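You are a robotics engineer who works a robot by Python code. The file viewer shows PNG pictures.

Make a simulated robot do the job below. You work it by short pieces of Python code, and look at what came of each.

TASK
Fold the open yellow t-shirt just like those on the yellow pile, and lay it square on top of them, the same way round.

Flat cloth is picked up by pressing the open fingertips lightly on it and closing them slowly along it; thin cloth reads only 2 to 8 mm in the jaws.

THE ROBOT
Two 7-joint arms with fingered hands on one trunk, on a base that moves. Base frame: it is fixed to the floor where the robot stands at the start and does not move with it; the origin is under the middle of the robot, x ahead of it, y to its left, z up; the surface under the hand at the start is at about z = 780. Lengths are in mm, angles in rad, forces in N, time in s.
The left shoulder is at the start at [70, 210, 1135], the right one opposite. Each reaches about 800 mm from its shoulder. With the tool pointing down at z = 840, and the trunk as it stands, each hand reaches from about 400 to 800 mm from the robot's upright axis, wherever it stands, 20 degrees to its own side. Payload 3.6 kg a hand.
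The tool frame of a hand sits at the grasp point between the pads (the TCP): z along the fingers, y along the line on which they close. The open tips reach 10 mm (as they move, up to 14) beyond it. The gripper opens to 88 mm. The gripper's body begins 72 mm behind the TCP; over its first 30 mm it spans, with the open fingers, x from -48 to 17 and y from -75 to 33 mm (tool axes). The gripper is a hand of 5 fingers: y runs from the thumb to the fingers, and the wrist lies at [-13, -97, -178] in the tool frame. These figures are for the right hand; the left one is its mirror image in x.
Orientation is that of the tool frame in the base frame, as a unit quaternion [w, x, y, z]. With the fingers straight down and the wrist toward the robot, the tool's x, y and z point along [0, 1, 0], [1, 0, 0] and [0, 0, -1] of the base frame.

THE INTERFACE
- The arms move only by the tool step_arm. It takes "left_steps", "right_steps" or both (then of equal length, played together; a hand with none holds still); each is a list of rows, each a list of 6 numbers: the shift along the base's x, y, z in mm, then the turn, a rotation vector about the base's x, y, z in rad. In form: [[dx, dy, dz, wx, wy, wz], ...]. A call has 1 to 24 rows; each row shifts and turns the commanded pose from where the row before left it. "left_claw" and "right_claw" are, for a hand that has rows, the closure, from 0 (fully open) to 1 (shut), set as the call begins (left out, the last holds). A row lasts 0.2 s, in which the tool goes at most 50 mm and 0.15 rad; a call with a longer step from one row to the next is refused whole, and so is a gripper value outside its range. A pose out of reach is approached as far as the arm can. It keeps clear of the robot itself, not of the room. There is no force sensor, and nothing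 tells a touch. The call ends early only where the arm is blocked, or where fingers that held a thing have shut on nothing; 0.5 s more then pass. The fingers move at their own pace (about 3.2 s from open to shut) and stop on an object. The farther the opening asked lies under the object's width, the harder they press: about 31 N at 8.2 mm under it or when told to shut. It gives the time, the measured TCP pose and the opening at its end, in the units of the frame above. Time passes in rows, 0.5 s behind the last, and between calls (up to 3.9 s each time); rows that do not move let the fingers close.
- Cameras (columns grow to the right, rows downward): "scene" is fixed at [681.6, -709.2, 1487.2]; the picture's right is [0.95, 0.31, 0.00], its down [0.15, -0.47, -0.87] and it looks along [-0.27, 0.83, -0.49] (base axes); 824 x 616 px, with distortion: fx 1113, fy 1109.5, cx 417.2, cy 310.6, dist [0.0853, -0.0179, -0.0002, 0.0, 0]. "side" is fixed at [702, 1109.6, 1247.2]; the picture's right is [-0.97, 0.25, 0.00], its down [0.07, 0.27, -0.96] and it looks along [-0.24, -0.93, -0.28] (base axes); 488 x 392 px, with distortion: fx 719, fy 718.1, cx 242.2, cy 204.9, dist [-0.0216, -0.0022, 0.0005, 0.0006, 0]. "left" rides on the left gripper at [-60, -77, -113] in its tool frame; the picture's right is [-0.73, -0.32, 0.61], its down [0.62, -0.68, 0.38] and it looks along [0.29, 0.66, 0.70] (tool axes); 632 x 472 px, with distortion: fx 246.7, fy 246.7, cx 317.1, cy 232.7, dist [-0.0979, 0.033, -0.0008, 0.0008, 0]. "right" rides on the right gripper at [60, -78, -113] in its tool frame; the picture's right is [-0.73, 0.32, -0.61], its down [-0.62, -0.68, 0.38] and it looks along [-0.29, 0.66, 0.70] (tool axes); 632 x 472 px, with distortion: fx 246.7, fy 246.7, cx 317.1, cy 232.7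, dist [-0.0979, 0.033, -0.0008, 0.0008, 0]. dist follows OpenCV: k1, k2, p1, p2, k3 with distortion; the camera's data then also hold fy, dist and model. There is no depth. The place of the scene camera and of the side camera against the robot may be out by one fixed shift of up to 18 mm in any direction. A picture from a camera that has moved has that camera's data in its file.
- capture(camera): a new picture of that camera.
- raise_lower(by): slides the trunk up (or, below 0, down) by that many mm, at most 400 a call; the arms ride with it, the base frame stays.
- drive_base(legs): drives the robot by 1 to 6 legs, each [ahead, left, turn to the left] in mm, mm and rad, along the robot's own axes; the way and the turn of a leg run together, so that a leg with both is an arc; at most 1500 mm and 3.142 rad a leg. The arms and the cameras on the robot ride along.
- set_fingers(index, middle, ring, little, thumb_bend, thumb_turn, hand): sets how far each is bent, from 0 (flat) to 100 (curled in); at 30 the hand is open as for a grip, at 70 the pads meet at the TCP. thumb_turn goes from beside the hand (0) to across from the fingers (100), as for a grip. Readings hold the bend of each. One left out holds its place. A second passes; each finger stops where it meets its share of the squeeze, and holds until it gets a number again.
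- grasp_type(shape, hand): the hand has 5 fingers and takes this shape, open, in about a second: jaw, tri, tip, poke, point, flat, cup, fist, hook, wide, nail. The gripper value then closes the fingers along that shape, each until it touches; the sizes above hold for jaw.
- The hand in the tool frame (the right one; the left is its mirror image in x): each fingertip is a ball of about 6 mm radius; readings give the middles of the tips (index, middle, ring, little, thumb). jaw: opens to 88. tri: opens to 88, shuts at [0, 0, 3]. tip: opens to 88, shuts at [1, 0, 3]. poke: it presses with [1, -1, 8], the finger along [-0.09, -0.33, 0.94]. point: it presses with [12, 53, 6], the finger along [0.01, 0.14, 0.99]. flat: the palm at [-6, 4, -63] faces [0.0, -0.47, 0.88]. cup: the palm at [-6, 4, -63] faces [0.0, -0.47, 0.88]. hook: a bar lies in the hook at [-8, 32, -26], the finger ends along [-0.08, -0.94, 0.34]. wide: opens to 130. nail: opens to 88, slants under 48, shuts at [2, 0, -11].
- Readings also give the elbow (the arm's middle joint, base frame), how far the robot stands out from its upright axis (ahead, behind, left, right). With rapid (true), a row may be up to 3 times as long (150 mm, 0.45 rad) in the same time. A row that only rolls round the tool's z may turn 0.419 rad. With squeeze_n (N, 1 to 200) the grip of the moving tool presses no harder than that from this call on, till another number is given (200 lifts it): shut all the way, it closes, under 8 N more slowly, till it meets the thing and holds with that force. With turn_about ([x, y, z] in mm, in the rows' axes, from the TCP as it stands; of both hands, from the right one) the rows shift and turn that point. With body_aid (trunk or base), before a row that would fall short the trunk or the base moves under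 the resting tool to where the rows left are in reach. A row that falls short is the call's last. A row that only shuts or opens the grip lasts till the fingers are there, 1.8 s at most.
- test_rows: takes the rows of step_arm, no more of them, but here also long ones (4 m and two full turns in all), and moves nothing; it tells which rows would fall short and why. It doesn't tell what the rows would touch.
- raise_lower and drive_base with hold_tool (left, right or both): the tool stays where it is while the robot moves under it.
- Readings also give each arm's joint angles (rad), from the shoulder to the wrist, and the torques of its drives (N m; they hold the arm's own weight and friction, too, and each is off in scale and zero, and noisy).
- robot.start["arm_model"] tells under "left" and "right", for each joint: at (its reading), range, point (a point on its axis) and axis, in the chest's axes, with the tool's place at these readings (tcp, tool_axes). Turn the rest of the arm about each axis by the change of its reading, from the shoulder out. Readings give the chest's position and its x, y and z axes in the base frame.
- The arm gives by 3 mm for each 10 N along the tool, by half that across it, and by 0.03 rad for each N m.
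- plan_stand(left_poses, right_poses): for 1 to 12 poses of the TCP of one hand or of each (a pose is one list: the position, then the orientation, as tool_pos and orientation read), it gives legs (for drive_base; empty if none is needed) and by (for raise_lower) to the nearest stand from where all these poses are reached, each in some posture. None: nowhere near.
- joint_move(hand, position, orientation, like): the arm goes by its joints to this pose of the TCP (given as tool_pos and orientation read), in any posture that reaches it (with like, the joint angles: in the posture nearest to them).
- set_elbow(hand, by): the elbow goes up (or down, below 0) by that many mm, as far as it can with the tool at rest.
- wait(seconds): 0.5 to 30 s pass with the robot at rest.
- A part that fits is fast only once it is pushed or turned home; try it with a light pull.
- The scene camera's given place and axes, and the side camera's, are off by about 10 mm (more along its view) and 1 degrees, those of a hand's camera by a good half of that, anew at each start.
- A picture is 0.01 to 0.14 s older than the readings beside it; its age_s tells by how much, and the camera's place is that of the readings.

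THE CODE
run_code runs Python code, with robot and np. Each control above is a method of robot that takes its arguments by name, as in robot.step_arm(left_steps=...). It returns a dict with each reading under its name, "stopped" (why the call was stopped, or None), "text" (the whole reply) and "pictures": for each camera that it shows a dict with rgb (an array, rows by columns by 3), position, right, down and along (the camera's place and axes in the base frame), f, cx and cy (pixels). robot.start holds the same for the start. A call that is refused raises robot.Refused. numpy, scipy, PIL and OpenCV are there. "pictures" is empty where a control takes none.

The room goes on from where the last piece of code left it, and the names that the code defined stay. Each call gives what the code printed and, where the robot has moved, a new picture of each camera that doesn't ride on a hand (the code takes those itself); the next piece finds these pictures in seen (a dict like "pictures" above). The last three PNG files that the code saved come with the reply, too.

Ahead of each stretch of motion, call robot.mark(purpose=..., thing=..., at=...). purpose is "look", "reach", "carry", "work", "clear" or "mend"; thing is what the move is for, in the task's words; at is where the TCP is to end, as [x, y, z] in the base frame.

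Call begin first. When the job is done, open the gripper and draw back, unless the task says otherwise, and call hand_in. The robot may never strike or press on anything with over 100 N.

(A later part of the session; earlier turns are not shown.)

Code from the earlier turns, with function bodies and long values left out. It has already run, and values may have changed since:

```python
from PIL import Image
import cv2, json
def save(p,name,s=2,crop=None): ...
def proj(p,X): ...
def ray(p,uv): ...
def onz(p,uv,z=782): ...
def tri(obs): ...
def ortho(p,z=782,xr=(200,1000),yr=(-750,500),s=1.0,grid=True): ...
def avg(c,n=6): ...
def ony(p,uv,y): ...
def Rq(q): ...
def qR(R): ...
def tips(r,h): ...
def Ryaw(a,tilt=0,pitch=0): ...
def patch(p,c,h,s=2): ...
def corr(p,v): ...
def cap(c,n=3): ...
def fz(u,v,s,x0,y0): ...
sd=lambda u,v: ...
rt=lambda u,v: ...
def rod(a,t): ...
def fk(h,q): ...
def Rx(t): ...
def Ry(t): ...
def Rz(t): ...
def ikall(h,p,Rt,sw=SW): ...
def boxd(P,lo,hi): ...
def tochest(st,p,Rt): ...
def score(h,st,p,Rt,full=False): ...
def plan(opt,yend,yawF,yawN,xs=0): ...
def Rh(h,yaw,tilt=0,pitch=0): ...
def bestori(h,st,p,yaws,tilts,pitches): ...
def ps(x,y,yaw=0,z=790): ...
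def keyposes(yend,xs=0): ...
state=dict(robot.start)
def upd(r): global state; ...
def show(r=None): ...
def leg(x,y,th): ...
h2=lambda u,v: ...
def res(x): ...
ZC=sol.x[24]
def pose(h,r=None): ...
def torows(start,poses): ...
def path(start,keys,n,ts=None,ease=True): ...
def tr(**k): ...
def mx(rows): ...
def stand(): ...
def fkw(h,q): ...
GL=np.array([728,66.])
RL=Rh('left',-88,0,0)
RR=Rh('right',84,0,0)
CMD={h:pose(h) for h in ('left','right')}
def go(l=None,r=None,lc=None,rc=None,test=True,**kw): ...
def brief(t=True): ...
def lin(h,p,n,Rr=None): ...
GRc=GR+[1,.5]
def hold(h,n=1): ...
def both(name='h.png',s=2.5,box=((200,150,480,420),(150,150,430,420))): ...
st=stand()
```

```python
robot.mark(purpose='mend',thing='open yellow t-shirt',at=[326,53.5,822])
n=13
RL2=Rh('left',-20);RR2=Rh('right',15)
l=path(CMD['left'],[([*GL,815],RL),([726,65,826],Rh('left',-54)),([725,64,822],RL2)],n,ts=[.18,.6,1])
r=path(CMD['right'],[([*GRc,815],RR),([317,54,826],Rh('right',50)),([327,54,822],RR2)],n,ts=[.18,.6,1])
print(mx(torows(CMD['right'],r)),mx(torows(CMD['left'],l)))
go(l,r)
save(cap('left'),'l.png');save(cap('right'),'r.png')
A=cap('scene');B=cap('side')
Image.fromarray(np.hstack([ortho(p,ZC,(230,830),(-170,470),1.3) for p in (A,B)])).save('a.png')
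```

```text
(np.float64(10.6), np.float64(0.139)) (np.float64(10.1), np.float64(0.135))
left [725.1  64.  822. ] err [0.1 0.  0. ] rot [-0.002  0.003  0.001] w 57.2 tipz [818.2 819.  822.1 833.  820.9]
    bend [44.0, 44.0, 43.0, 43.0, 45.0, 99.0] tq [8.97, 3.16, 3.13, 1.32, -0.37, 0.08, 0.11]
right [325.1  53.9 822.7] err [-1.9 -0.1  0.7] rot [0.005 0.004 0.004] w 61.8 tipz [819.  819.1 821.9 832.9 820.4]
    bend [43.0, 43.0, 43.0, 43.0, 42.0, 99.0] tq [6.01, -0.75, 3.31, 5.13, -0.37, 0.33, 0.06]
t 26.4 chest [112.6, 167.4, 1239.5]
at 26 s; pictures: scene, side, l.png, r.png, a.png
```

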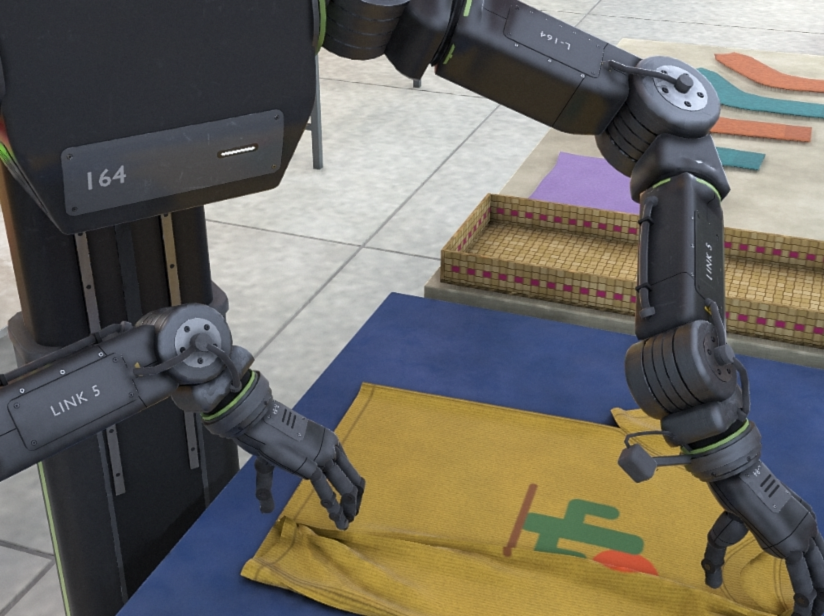

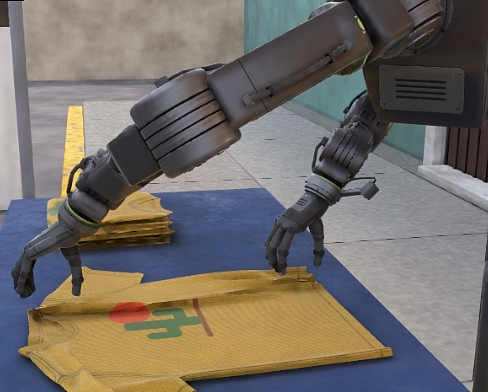

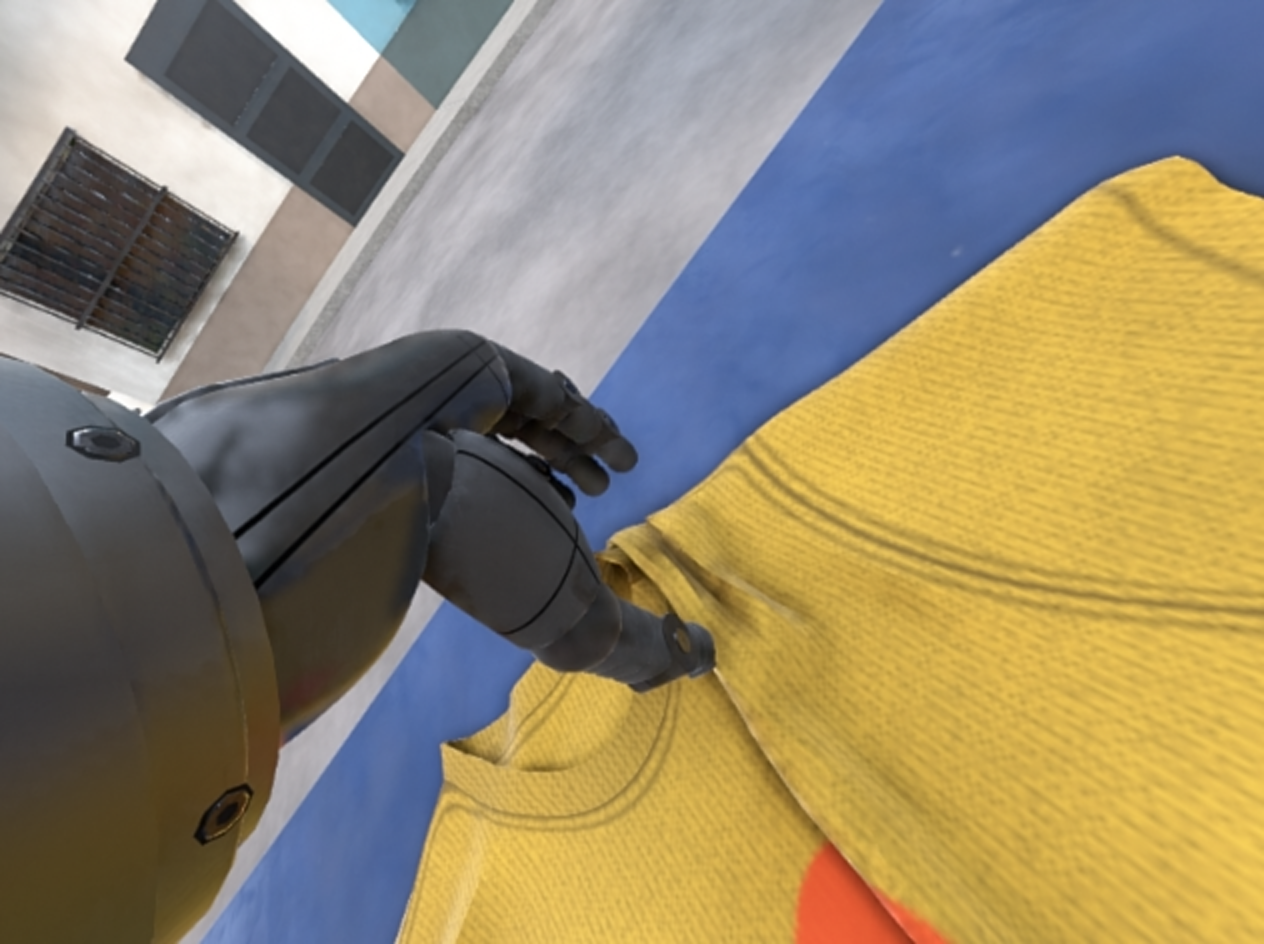

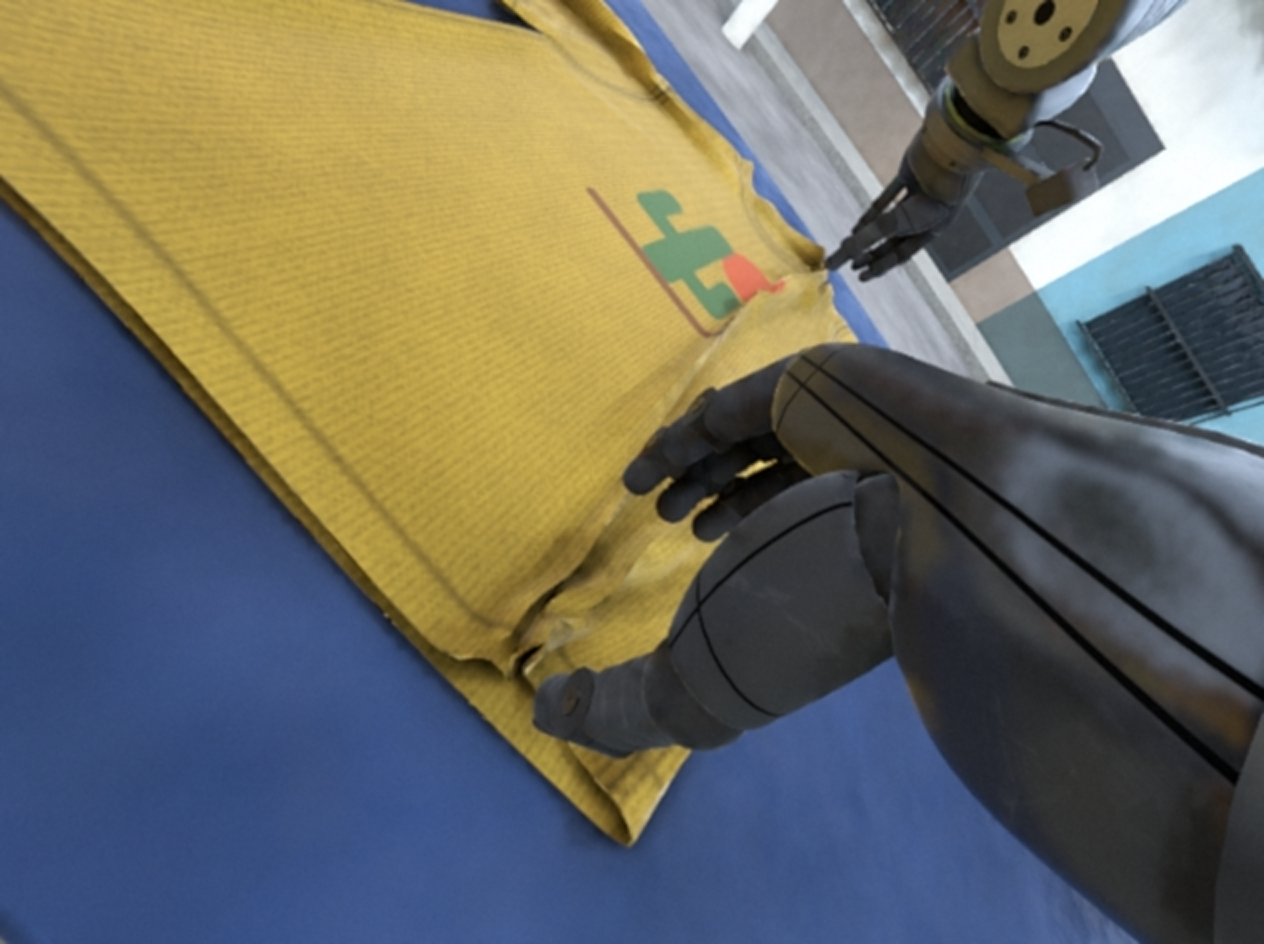

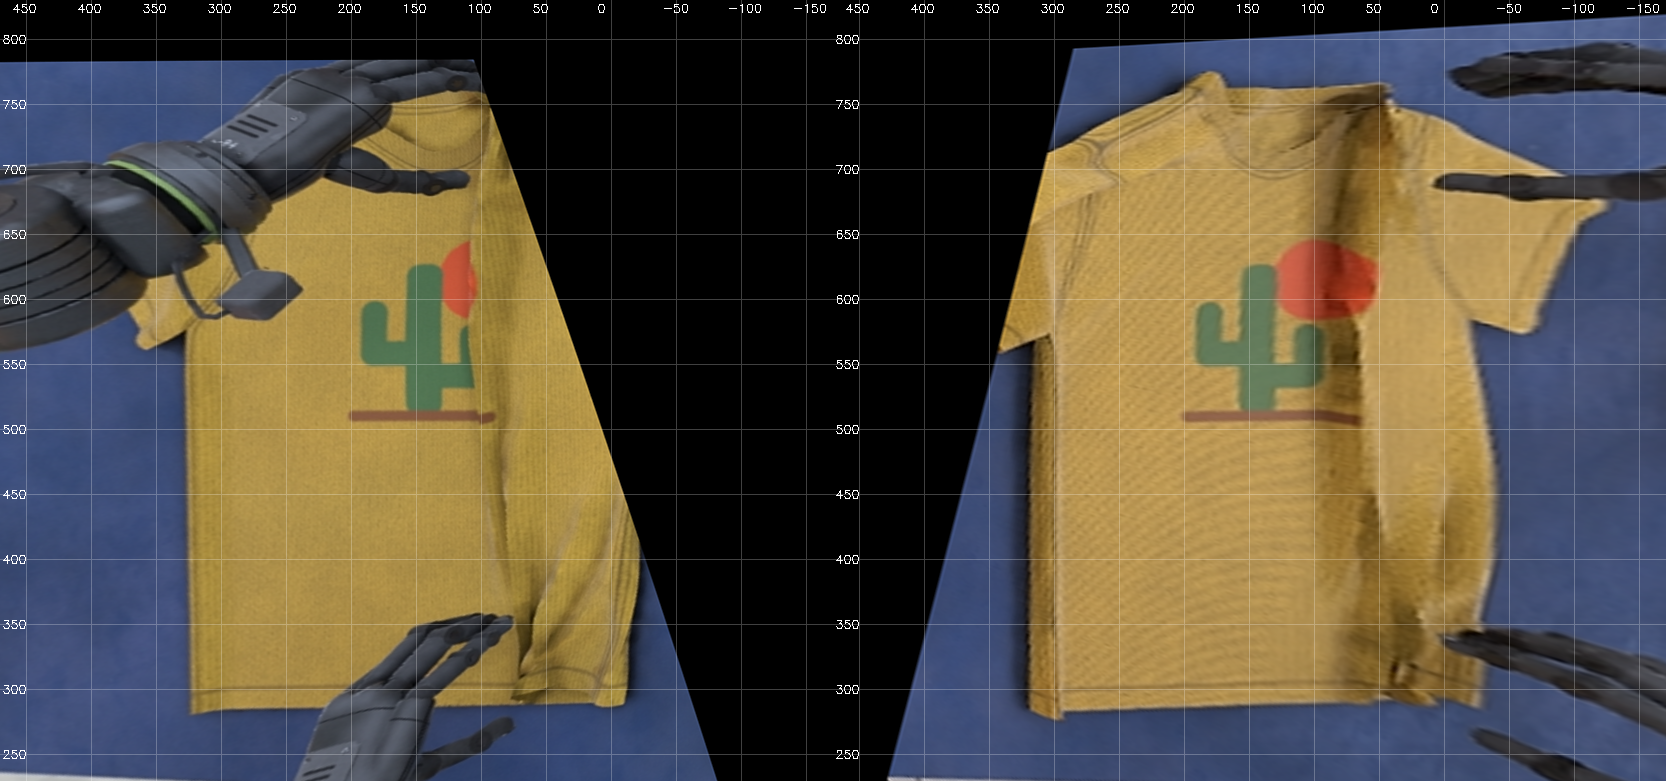

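```python
L3=cap('left');R3=cap('right')
Image.fromarray(np.hstack([ortho(L3,785,(650,800),(-40,160),4),ortho(R3,783,(250,400),(-60,140),4)])).save('a.png')
```

```text
at 26 s; pictures: a.png
```

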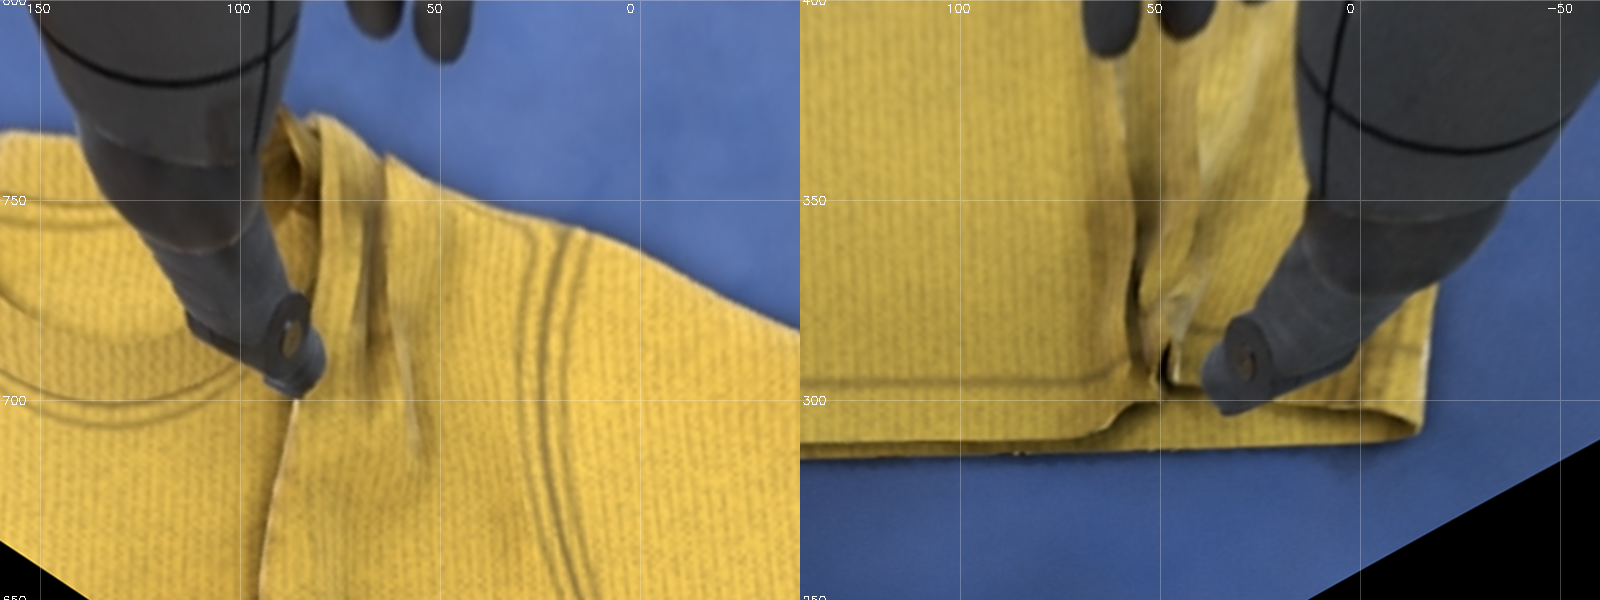

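```python
robot.mark(purpose='reach',thing='open yellow t-shirt',at=[326,58,791])
upd(robot.set_fingers(hand='right',index=68,middle=68,ring=68,little=68,thumb_bend=27))
upd(robot.set_fingers(hand='left',index=29,middle=29,ring=29,little=29,thumb_bend=68))
print(state['left_fingertips'],state['right_fingertips'],state['left_bend'],state['right_bend'])
RL2=Rh('left',-12);RR2=Rh('right',8)
go(lin('left',[724,71,792],5,RL2),lin('right',[328,58,791.3],5,RR2))
print(tips(state,'left').round(),tips(state,'right').round())
both()
```

```text
[[-4.5, 52.0, 0.4], [8.5, 53.4, 4.0], [23.6, 52.4, 0.2], [37.1, 49.6, -17.4], [-2.9, -8.6, 1.8]] [[4.4, 7.4, 3.0], [-9.3, 7.8, 3.2], [-23.2, 8.1, 1.0], [-36.1, 9.6, -9.9], [-2.9, -52.2, 0.4]] [28.0, 28.0, 28.0, 28.0, 68.0, 99.0] [69.0, 68.0, 68.0, 68.0, 35.0, 99.0]
left [723.6  70.8 792.2] err [-0.4 -0.2  0.2] rot [-0.001  0.004 -0.003] w 46.0 tipz [791.6 788.  791.7 809.3 790.4]
    bend [28.0, 28.0, 28.0, 28.0, 68.0, 99.0] tq [8.79, 3.26, 3.0, 1.09, -0.37, -0.07, 0.12]
right [326.6  58.3 793.3] err [-1.4  0.3  2. ] rot [0.006 0.    0.005] w 45.8 tipz [790.3 790.1 792.2 803.  792.9]
    bend [69.0, 68.0, 68.0, 68.0, 35.0, 99.0] tq [4.87, -1.25, 2.75, 4.81, -0.28, 0.21, 0.03]
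t 29.9 chest [112.5, 167.4, 1239.5]
[[773.  55. 792.]
 [778.  68. 788.]
 [780.  83. 792.]
 [780.  97. 809.]
 [715.  70. 790.]] [[333.  64. 790.]
 [336.  50. 790.]
 [338.  37. 792.]
 [341.  24. 803.]
 [275.  48. 793.]]
at 30 s; pictures: scene, side, h.png
```

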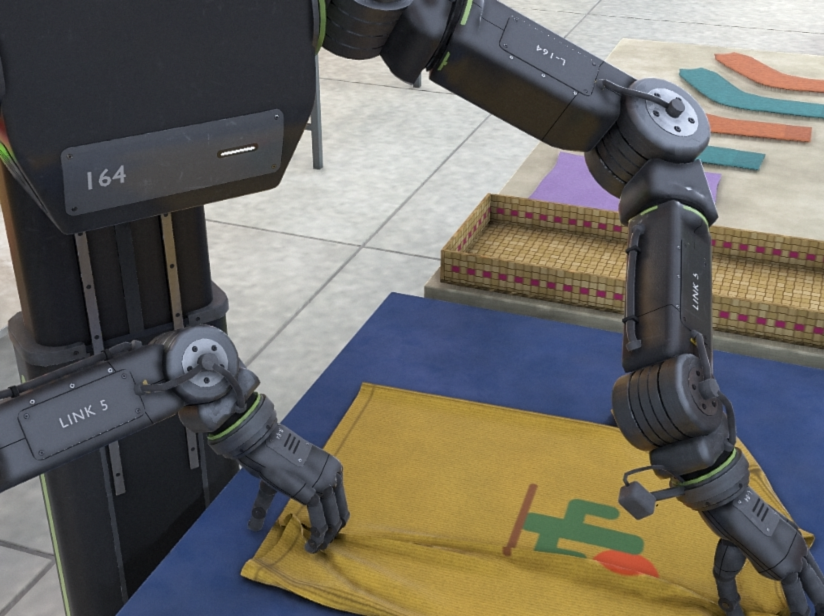

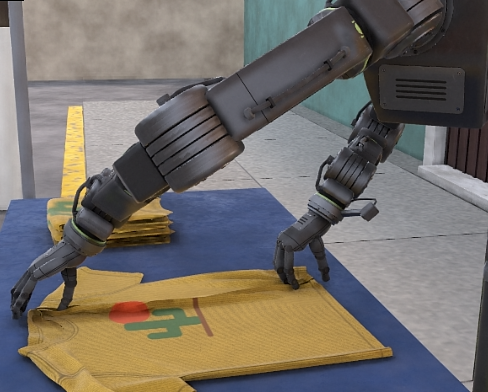

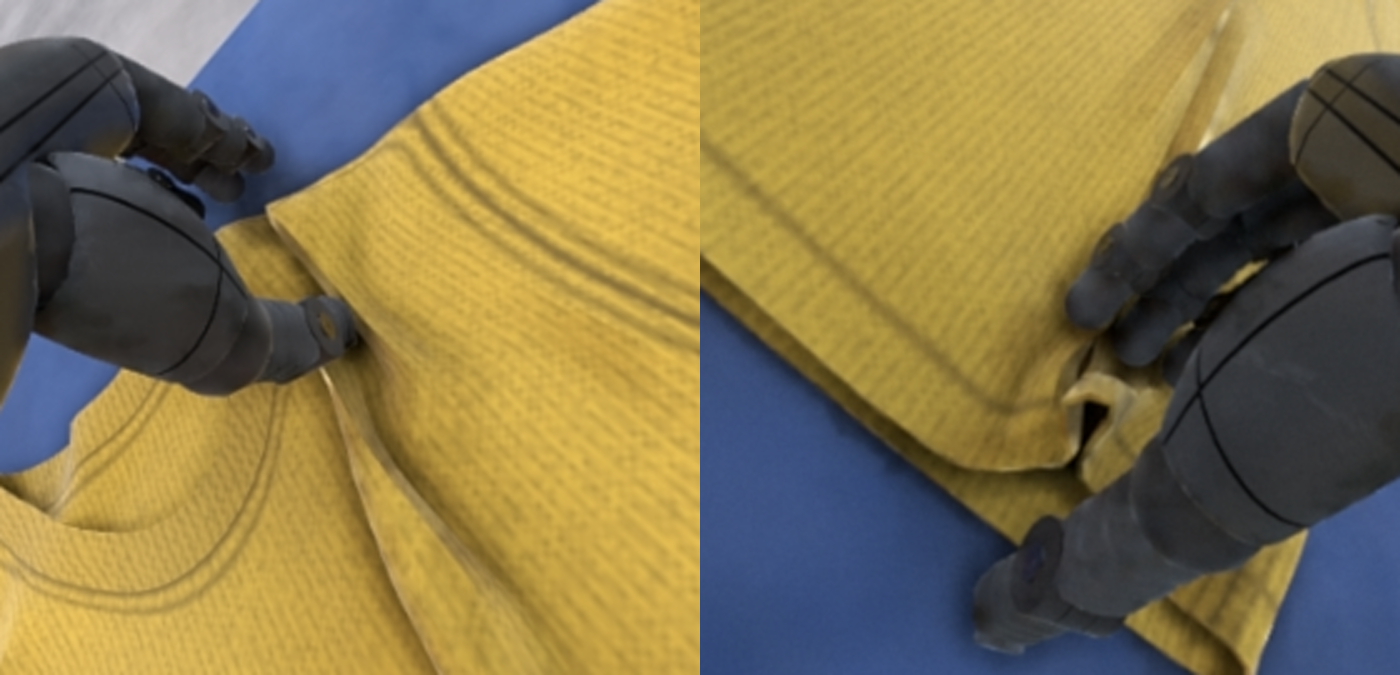

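```python
RL2=Rh('left',-12,0,-1.5);RR2=Rh('right',8,0,5.5)
go(lin('left',[724,71,789.5],2,RL2),lin('right',[328,58,789.8],2,RR2),test=False)
upd(robot.set_fingers(hand='right',thumb_bend=72));brief()
upd(robot.set_fingers(hand='left',index=72,middle=72,ring=72,little=70));brief()
def both(name='h.png',s=2.5,box=((200,150,480,420),(150,150,430,420))):
    ims=[]
    for c,b in zip(('left','right'),box):
        p=cap(c,1);ims.append(cv2.resize(np.ascontiguousarray(p['rgb'][b[1]:b[3],b[0]:b[2]]),None,fx=s,fy=s,interpolation=cv2.INTER_CUBIC))
    Image.fromarray(np.hstack(ims)).save(name)
both()
```

```text
left [723.4  70.8 790.8] err [-0.6 -0.2  1.3] rot [-0.001  0.004 -0.002] w 45.5 tipz [788.9 785.2 789.  806.7 789.3]
    bend [28.0, 28.0, 28.0, 28.0, 68.0, 99.0] tq [8.59, 2.95, 2.08, 1.07, -0.11, 0.01, 0.02]
right [325.6  58.1 791.5] err [-2.4  0.1  1.7] rot [ 0.002 -0.     0.004] w 45.5 tipz [789.2 789.1 791.2 802.2 786.1]
    bend [69.0, 69.0, 68.0, 68.0, 35.0, 100.0] tq [4.47, 0.79, 1.77, 4.39, -0.11, 0.35, -0.01]
t 31.3 chest [111.5, 167.6, 1239.0]
left [723.3  70.6 790.7] err [-0.7 -0.4  1.2] rot [-0.001  0.004 -0.002] w 45.5 tipz [788.8 787.1 788.9 806.6 789.6]
    bend [28.0, 27.0, 28.0, 28.0, 68.0, 99.0] tq [8.31, 3.69, 2.19, 0.88, -0.11, 0.0, 0.04]
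right [325.9  58.4 791.4] err [-2.1  0.4  1.6] rot [ 0.002 -0.003  0.004] w 1.0 tipz [788.2 788.7 791.2 802.2 789.4]
    bend [64.0, 68.0, 68.0, 68.0, 72.0, 100.0] tq [4.5, 0.01, 1.95, 4.53, -0.2, 0.03, 0.0]
t 32.7 chest [111.7, 167.8, 1239.0]
left [724.5  70.9 790.8] err [ 0.5 -0.1  1.3] rot [-0.003  0.003 -0.002] w 0.0 tipz [788.8 789.7 792.6 800.7 788.6]
    bend [71.0, 71.0, 72.0, 69.0, 66.0, 100.0] tq [7.61, 2.64, 1.68, 1.13, 0.2, -0.05, 0.0]
right [326.   58.4 791.4] err [-2.   0.4  1.6] rot [ 0.002 -0.     0.004] w 1.0 tipz [787.9 788.7 791.1 802.1 788.5]
    bend [64.0, 68.0, 68.0, 68.0, 72.0, 100.0] tq [5.15, 0.25, 2.24, 3.7, -0.12, -0.06, -0.06]
t 34.2 chest [112.1, 167.6, 1238.9]
at 34 s; pictures: scene, side, h.png
```

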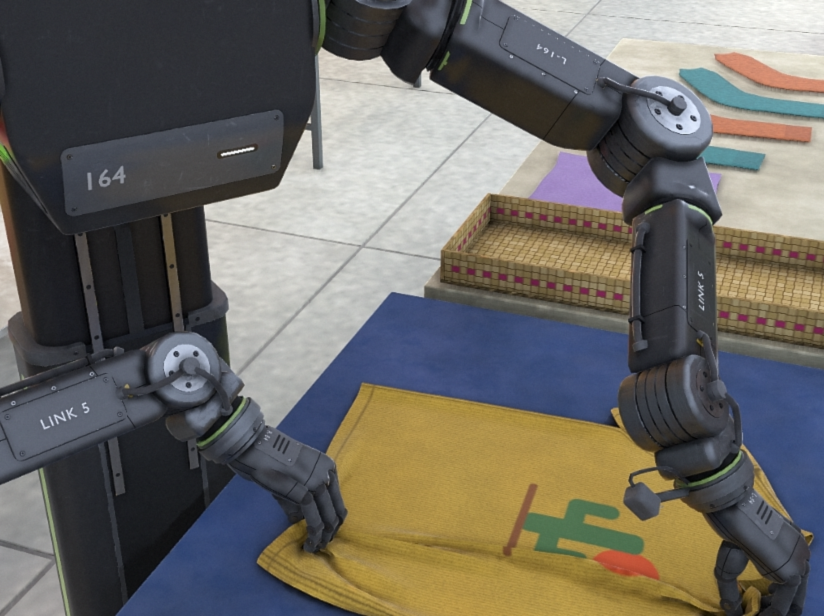

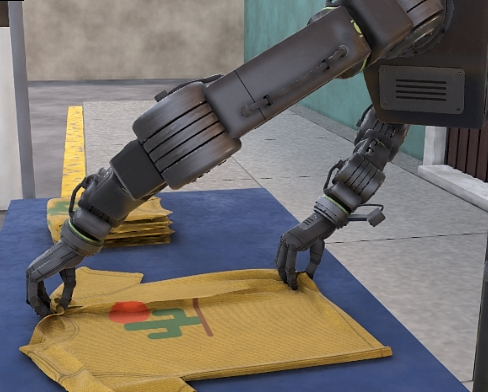

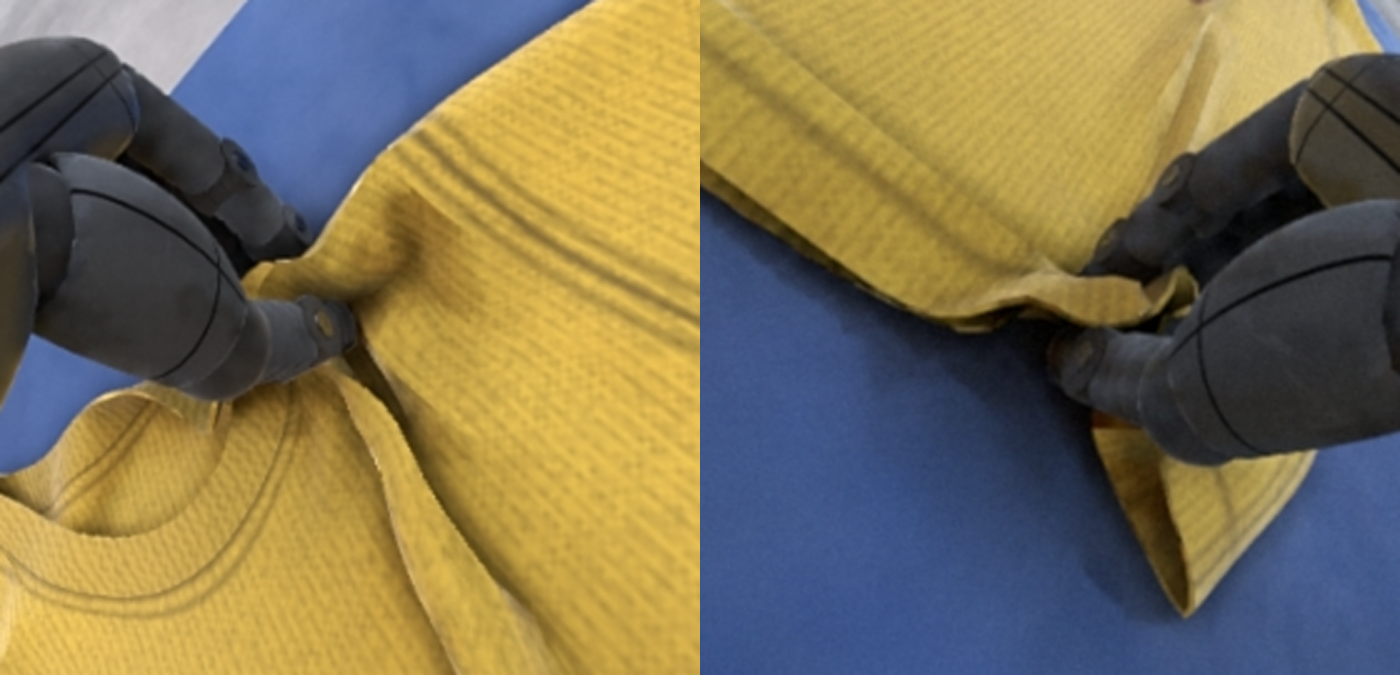

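```python
robot.mark(purpose='work',thing='open yellow t-shirt',at=[322,-150,1170])
go(hold('left'),hold('right'),1,1,test=False)
l=path(CMD['left'],[([725,70,820],Rh('left',-12)),([726,58,880],Rh('left',-22))],7)
r=path(CMD['right'],[([326,57,820],Rh('right',10,0,4)),([323,45,880],Rh('right',28,0,4))],7)
go(l,r)
save(cap('left',1),'l.png');save(cap('right',1),'r.png')
```

```text
left [723.9  70.8 790.8] err [-0.1 -0.2  1.3] rot [-0.004  0.004 -0.002] w 0.0 tipz [785.6 786.9 790.6 800.4 788.9]
    bend [65.0, 71.0, 72.0, 72.0, 70.0, 100.0] tq [7.86, 3.25, 2.19, 1.16, -0.04, -0.06, 0.05]
right [326.1  58.3 792.2] err [-1.9  0.3  2.4] rot [ 0.002 -0.003  0.006] w 0.0 tipz [787.5 788.9 792.  802.1 789.3]
    bend [65.0, 70.0, 72.0, 72.0, 70.0, 100.0] tq [4.27, 1.07, 1.72, 3.82, 0.08, -0.16, -0.02]
t 35.9 chest [111.7, 167.7, 1239.0]
left [726.3  58.2 879.5] err [ 0.3  0.2 -0.5] rot [0.002 0.001 0.001] w 0.0 tipz [874.5 875.1 879.4 889.2 878.6]
    bend [66.0, 71.0, 72.0, 72.0, 72.0, 100.0] tq [9.38, 2.72, 3.36, 1.08, -0.29, 0.29, 0.11]
right [321.5  45.2 880.8] err [-1.5  0.2  0.8] rot [ 0.001  0.002 -0.   ] w 0.0 tipz [877.  878.6 880.7 890.7 876.8]
    bend [64.0, 71.0, 72.0, 72.0, 70.0, 100.0] tq [7.66, 0.11, 3.25, 4.91, -0.19, 0.47, -0.06]
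t 38.0 chest [112.7, 167.3, 1239.4]
at 38 s; pictures: scene, side, l.png, r.png
```

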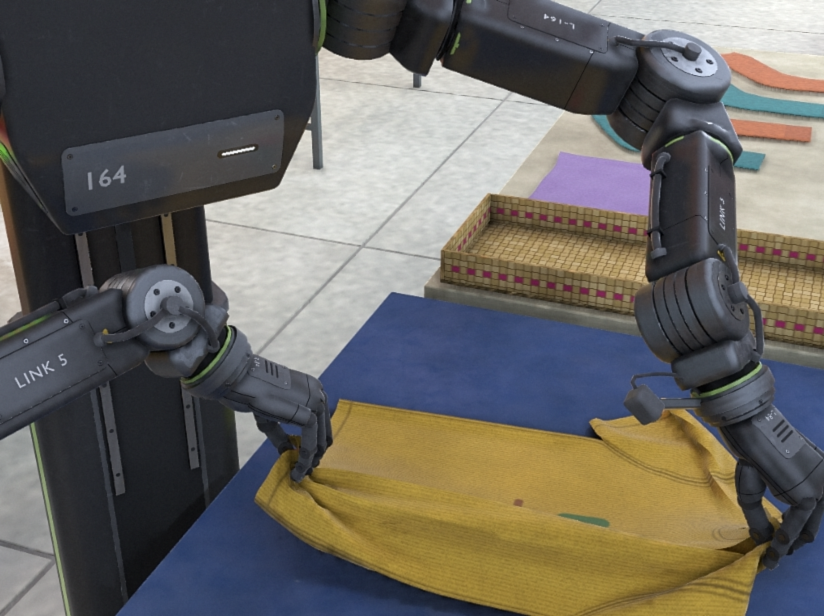

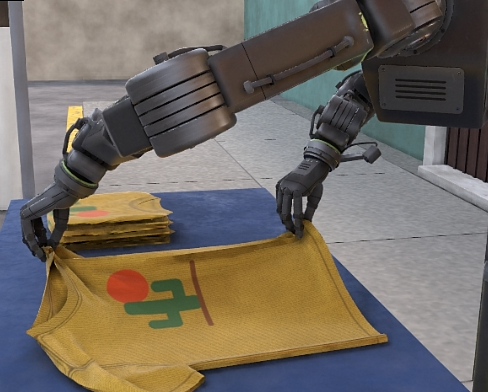

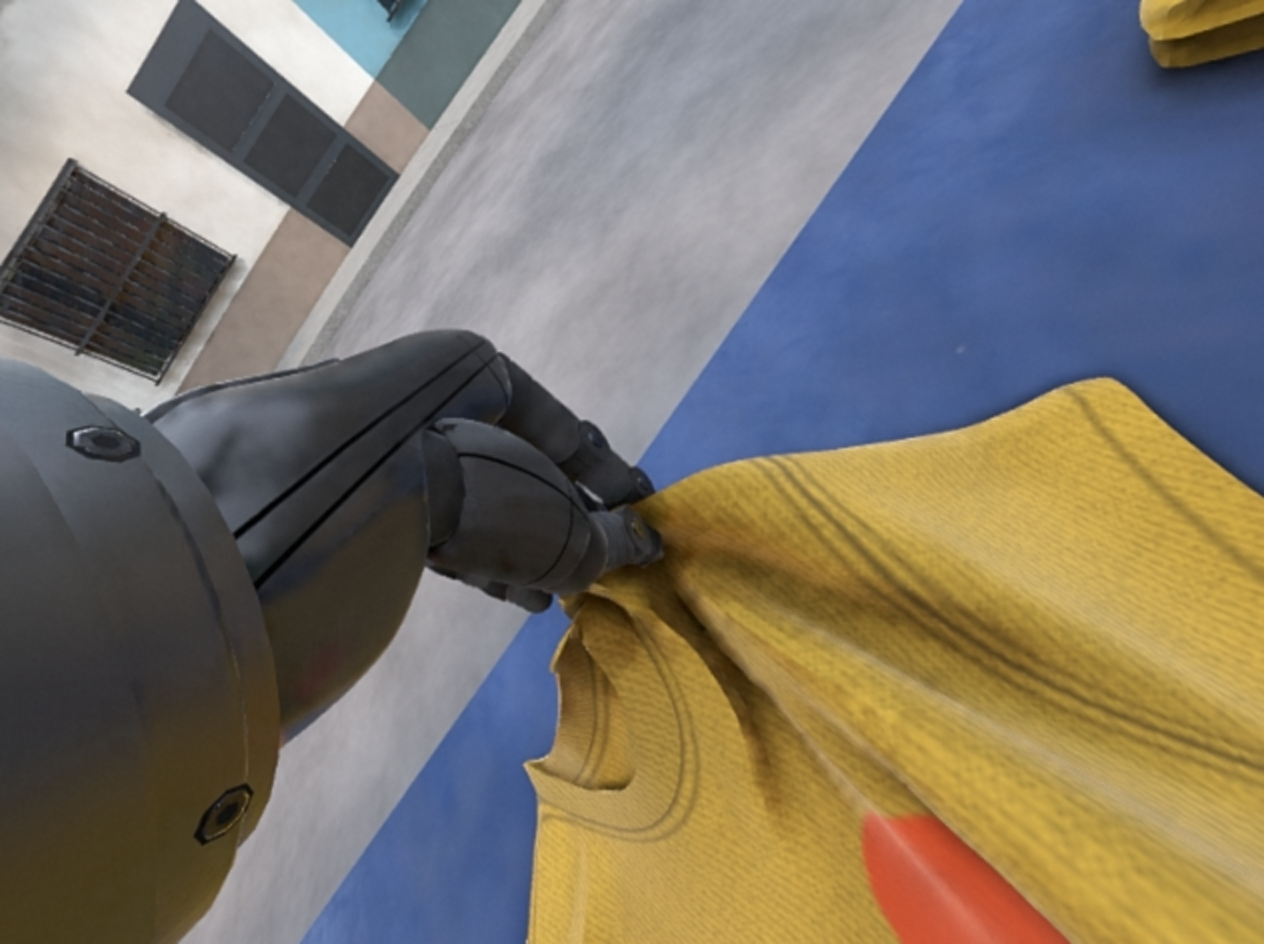

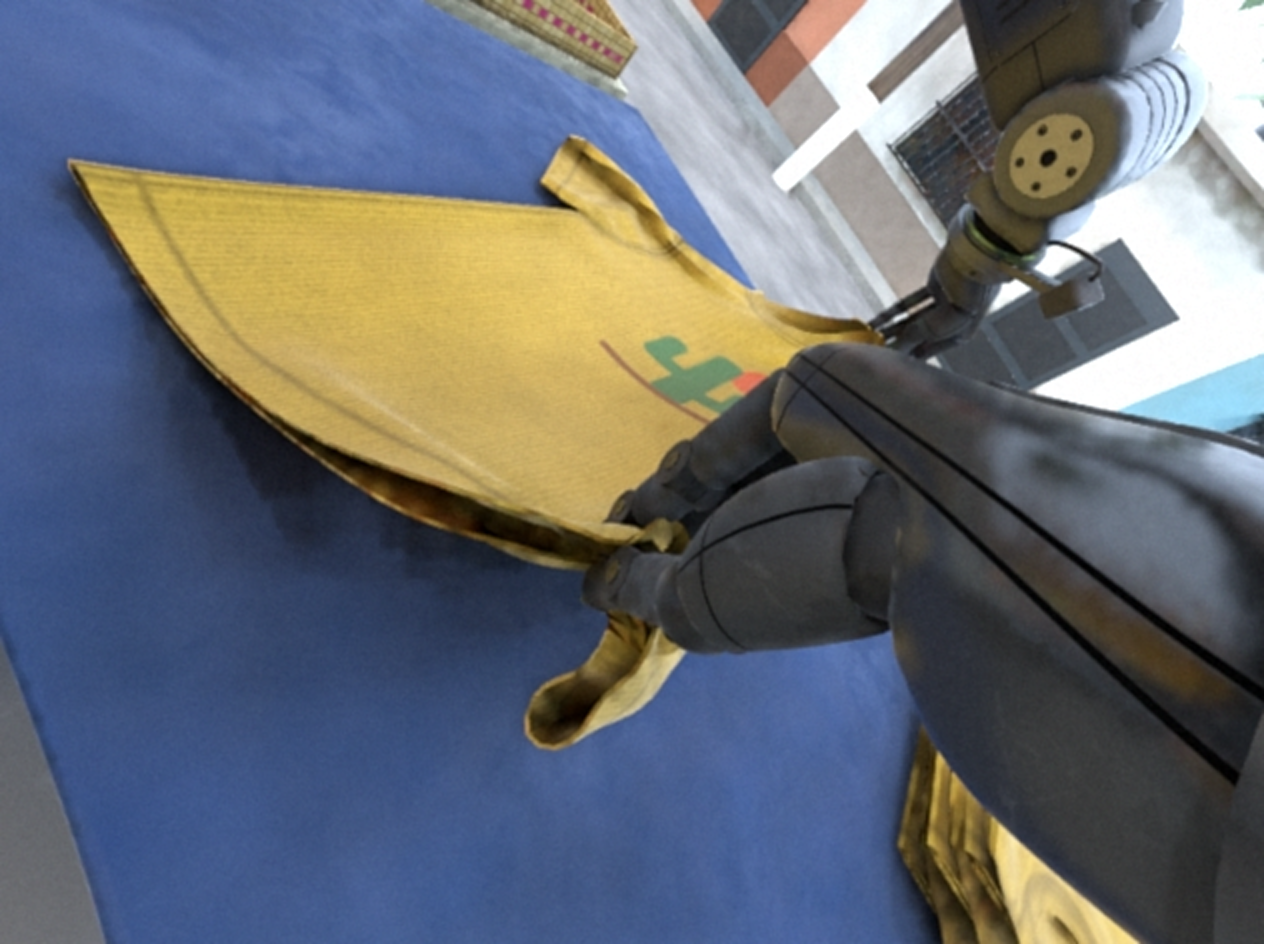

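```python
for yr,yr2 in ((45,35),(55,45),(65,55),(75,65)):
    kl=[([732,-20,1020],Rh('left',-35,0,10)),([736,-150,1175],Rh('left',-45,0,25)),([736,-60,1125],Rh('left',-45,0,20)),([736,50,990],Rh('left',-45,0,15)),([736,225,797],Rh('left',-45,0,10))]
    kr=[([327,-28,1020],Rh('right',yr,0,15)),([329,-150,1175],Rh('right',yr,0,30)),([329,-60,1125],Rh('right',yr,0,28)),([329,50,990],Rh('right',yr,0,18)),([329,225,797],Rh('right',yr2,0,0))]
    print(yr,[round(float(score('right',stand(),p,Rr)),2) for p,Rr in kr],[round(float(score('left',stand(),p,Rr)),2) for p,Rr in kl])
    tr(left_steps=torows(CMD['left'],kl),right_steps=torows(CMD['right'],kr))
```

```text
45 [-0.02, 0.23, -0.02, -0.03, 0.14] [0.49, 0.6, 0.62, 0.58, 0.93]
right hand would fall short: row 1, 2, 3, 4, 5 (row 1: joint 4 at its end (1 is at the shoulder); short by 80.0 mm and 0.175 rad; another posture of the arm reaches the last pose; with body_aid the robot looks for a place from which the rows are in reach)
55 [0.07, 0.34, 0.09, 0.04, 0.15] [0.49, 0.6, 0.62, 0.58, 0.93]
every row is in reach
65 [0.16, 0.46, 0.2, 0.12, 0.14] [0.49, 0.6, 0.62, 0.58, 0.93]
every row is in reach
75 [0.25, 0.31, 0.31, 0.21, 0.13] [0.49, 0.6, 0.62, 0.58, 0.93]
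every row is in reach
at 38 s; pictures: scene, side
```

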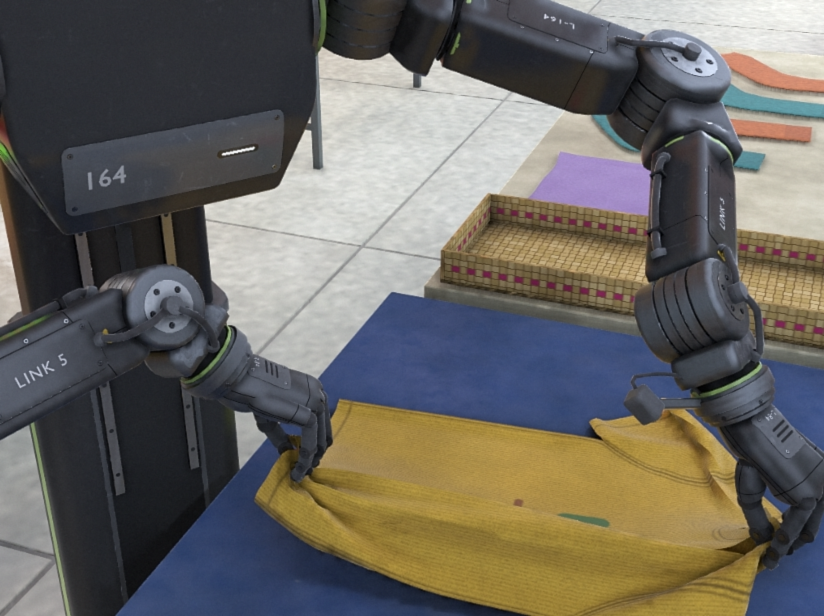

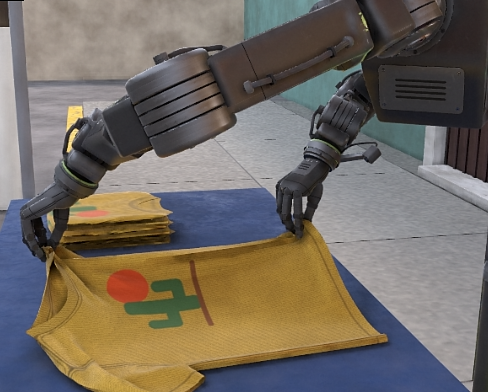

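```python
n=18
l=path(CMD['left'],[([733,-25,1020],Rh('left',-30,0,8)),([737,-150,1178],Rh('left',-32,0,18))],n,ts=[.45,1])
r=path(CMD['right'],[([328,-31,1020],Rh('right',62,0,16)),([330,-150,1178],Rh('right',63,0,28))],n,ts=[.45,1])
print(mx(torows(CMD['right'],r)),mx(torows(CMD['left'],l)))
go(l,r)
save(cap('left',1),'l.png');save(cap('right',1),'r.png')
```

```text
(np.float64(22.8), np.float64(0.087)) (np.float64(23.1), np.float64(0.027))
left [ 736.9 -149.6 1177.2] err [-0.1  0.4 -0.8] rot [-0.002  0.003  0.002] w 0.0 tipz [1174.5 1172.7 1176.9 1186.1 1176.4]
    bend [66.0, 71.0, 72.0, 72.0, 72.0, 100.0] tq [13.09, 0.52, 3.91, -0.08, -0.51, 0.54, 0.06]
right [ 328.6 -150.1 1178.3] err [-1.4 -0.1  0.3] rot [ 0.004  0.002 -0.   ] w 0.0 tipz [1178.2 1176.7 1177.2 1186.8 1175.3]
    bend [63.0, 72.0, 72.0, 72.0, 70.0, 100.0] tq [9.44, -0.32, 5.7, -0.04, 0.6, 0.37, -0.02]
t 43.1 chest [112.4, 165.5, 1236.9]
at 44 s; pictures: scene, side, l.png, r.png
```

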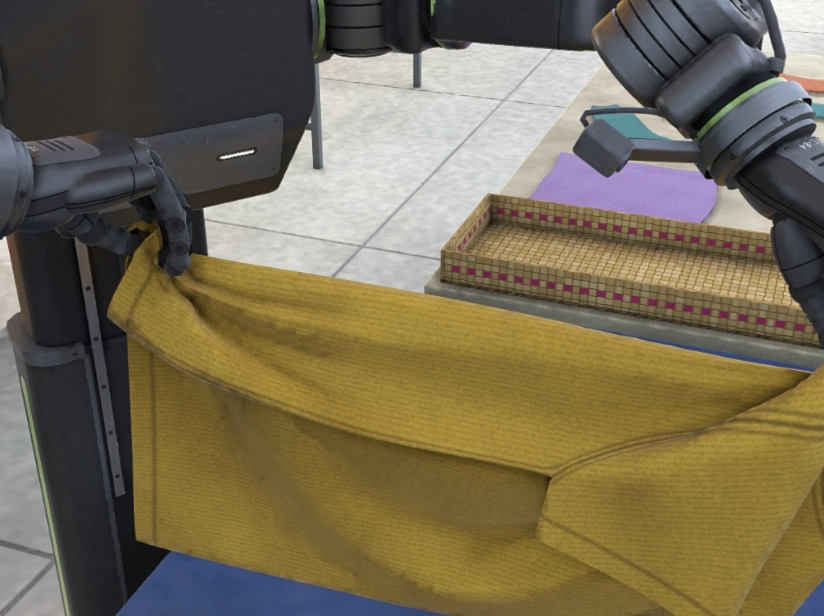

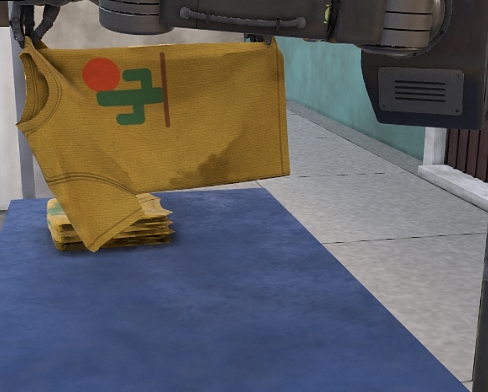

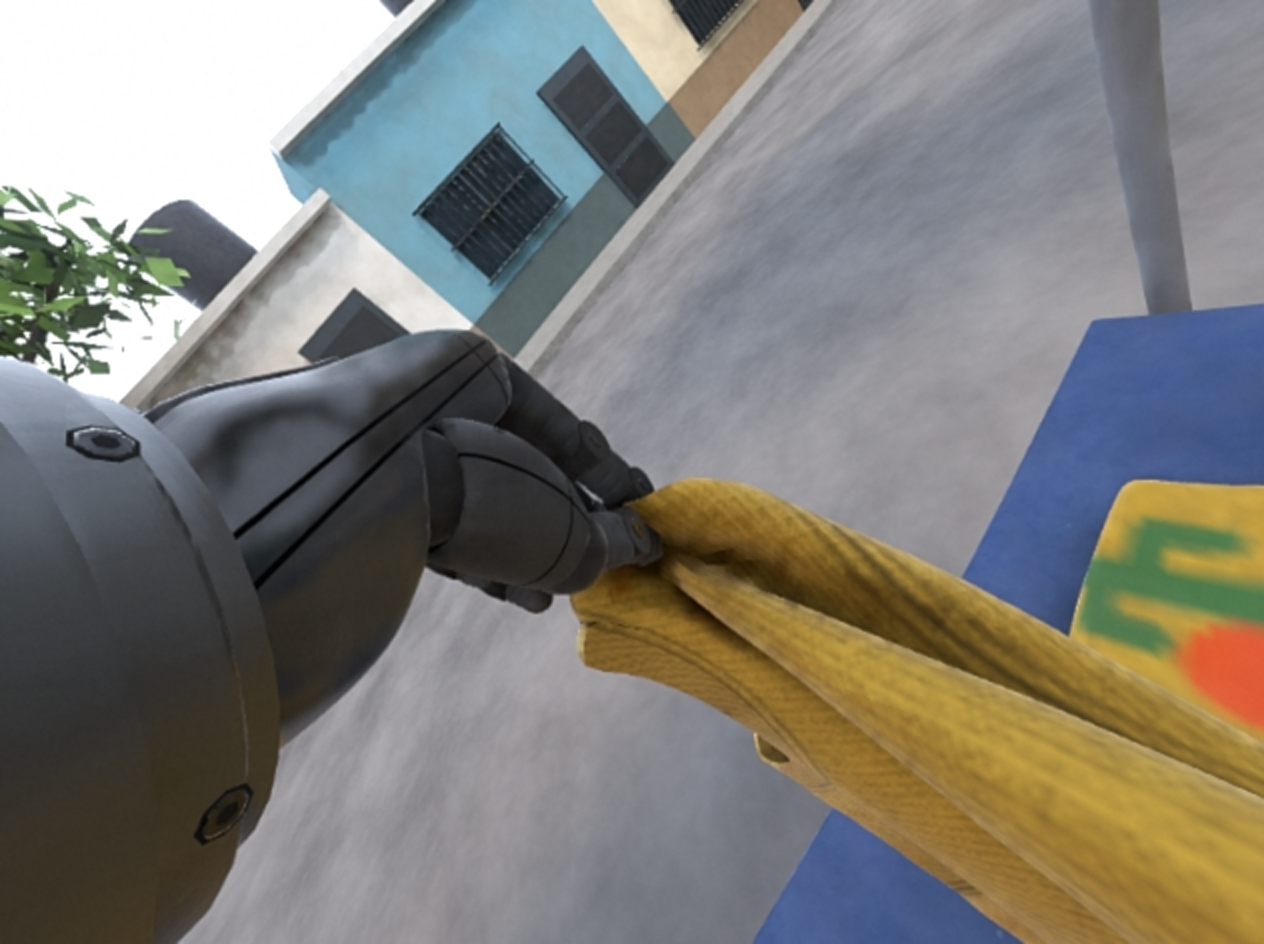

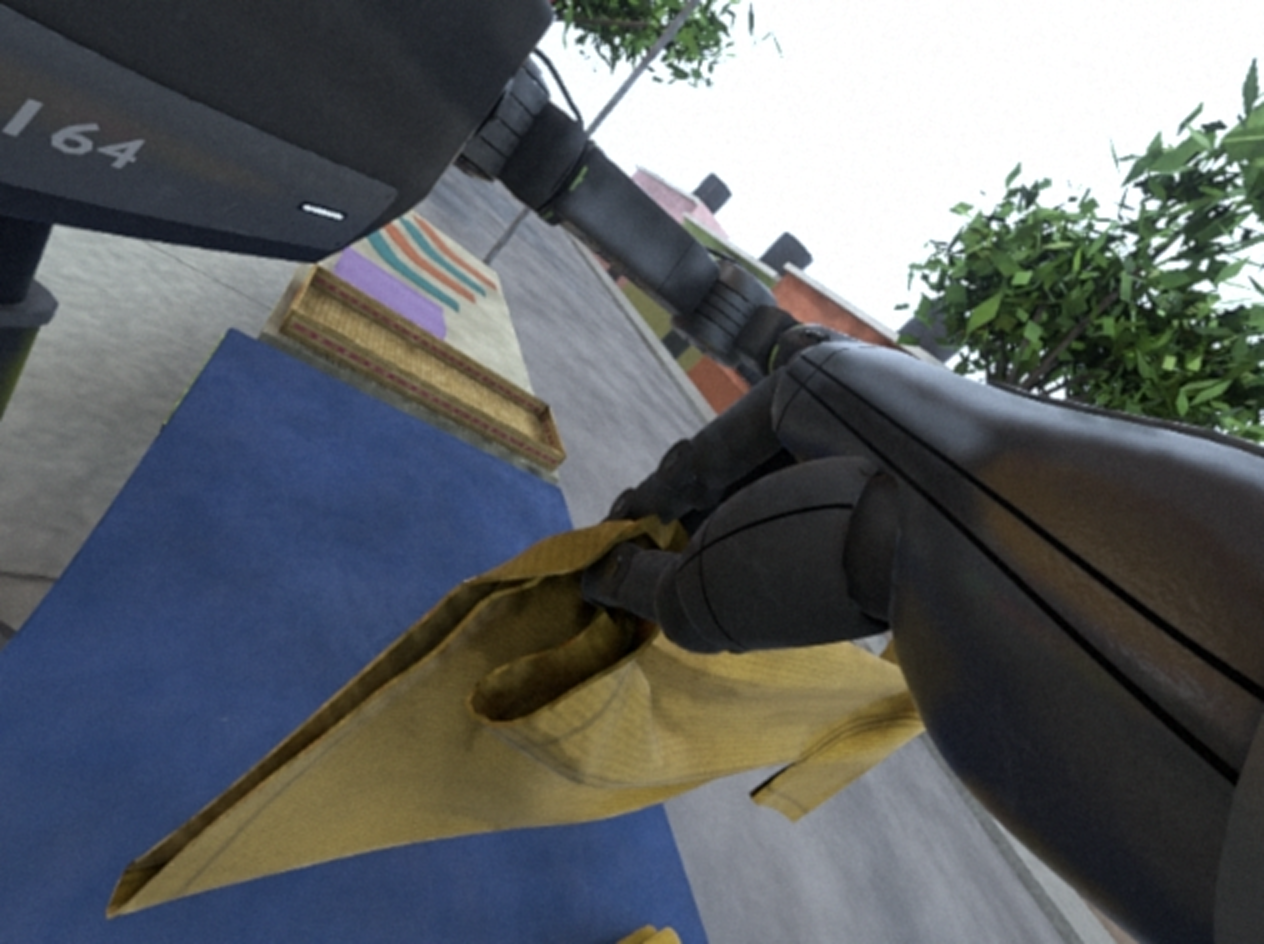

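```python
def vert(p,y,xr=(250,800),zr=(760,1220),s=1.5):
    xs=np.arange(xr[0],xr[1],1/s);zs=np.arange(zr[1],zr[0],-1/s);Z,X=np.meshgrid(zs,xs,indexing='ij')
    uv=np.nan_to_num(proj(p,np.stack([X,np.full_like(X,y),Z],-1)),nan=-99).astype(np.float32)
    im=cv2.remap(p['rgb'],uv[...,0],uv[...,1],cv2.INTER_CUBIC);o=im.copy()
    for x in range(xr[0],xr[1],50): cv2.line(o,(int((x-xr[0])*s),0),(int((x-xr[0])*s),9999),(255,255,255),1)
    for z in range(800,zr[1],50): cv2.line(o,(0,int((zr[1]-z)*s)),(9999,int((zr[1]-z)*s)),(255,255,255),1)
    im=cv2.addWeighted(im,.7,o,.3,0)
    for x in range(xr[0],xr[1],50): cv2.putText(im,str(x),(int((x-xr[0])*s),12),0,.4,(255,255,255),1)
    for z in range(800,zr[1],50): cv2.putText(im,str(z),(0,int((zr[1]-z)*s)),0,.4,(255,255,255),1)
    return im
Image.fromarray(np.hstack([vert(cap('side'),-145),vert(cap('scene'),-160)])).save('a.png')
```

```text
at 48 s; pictures: a.png
```

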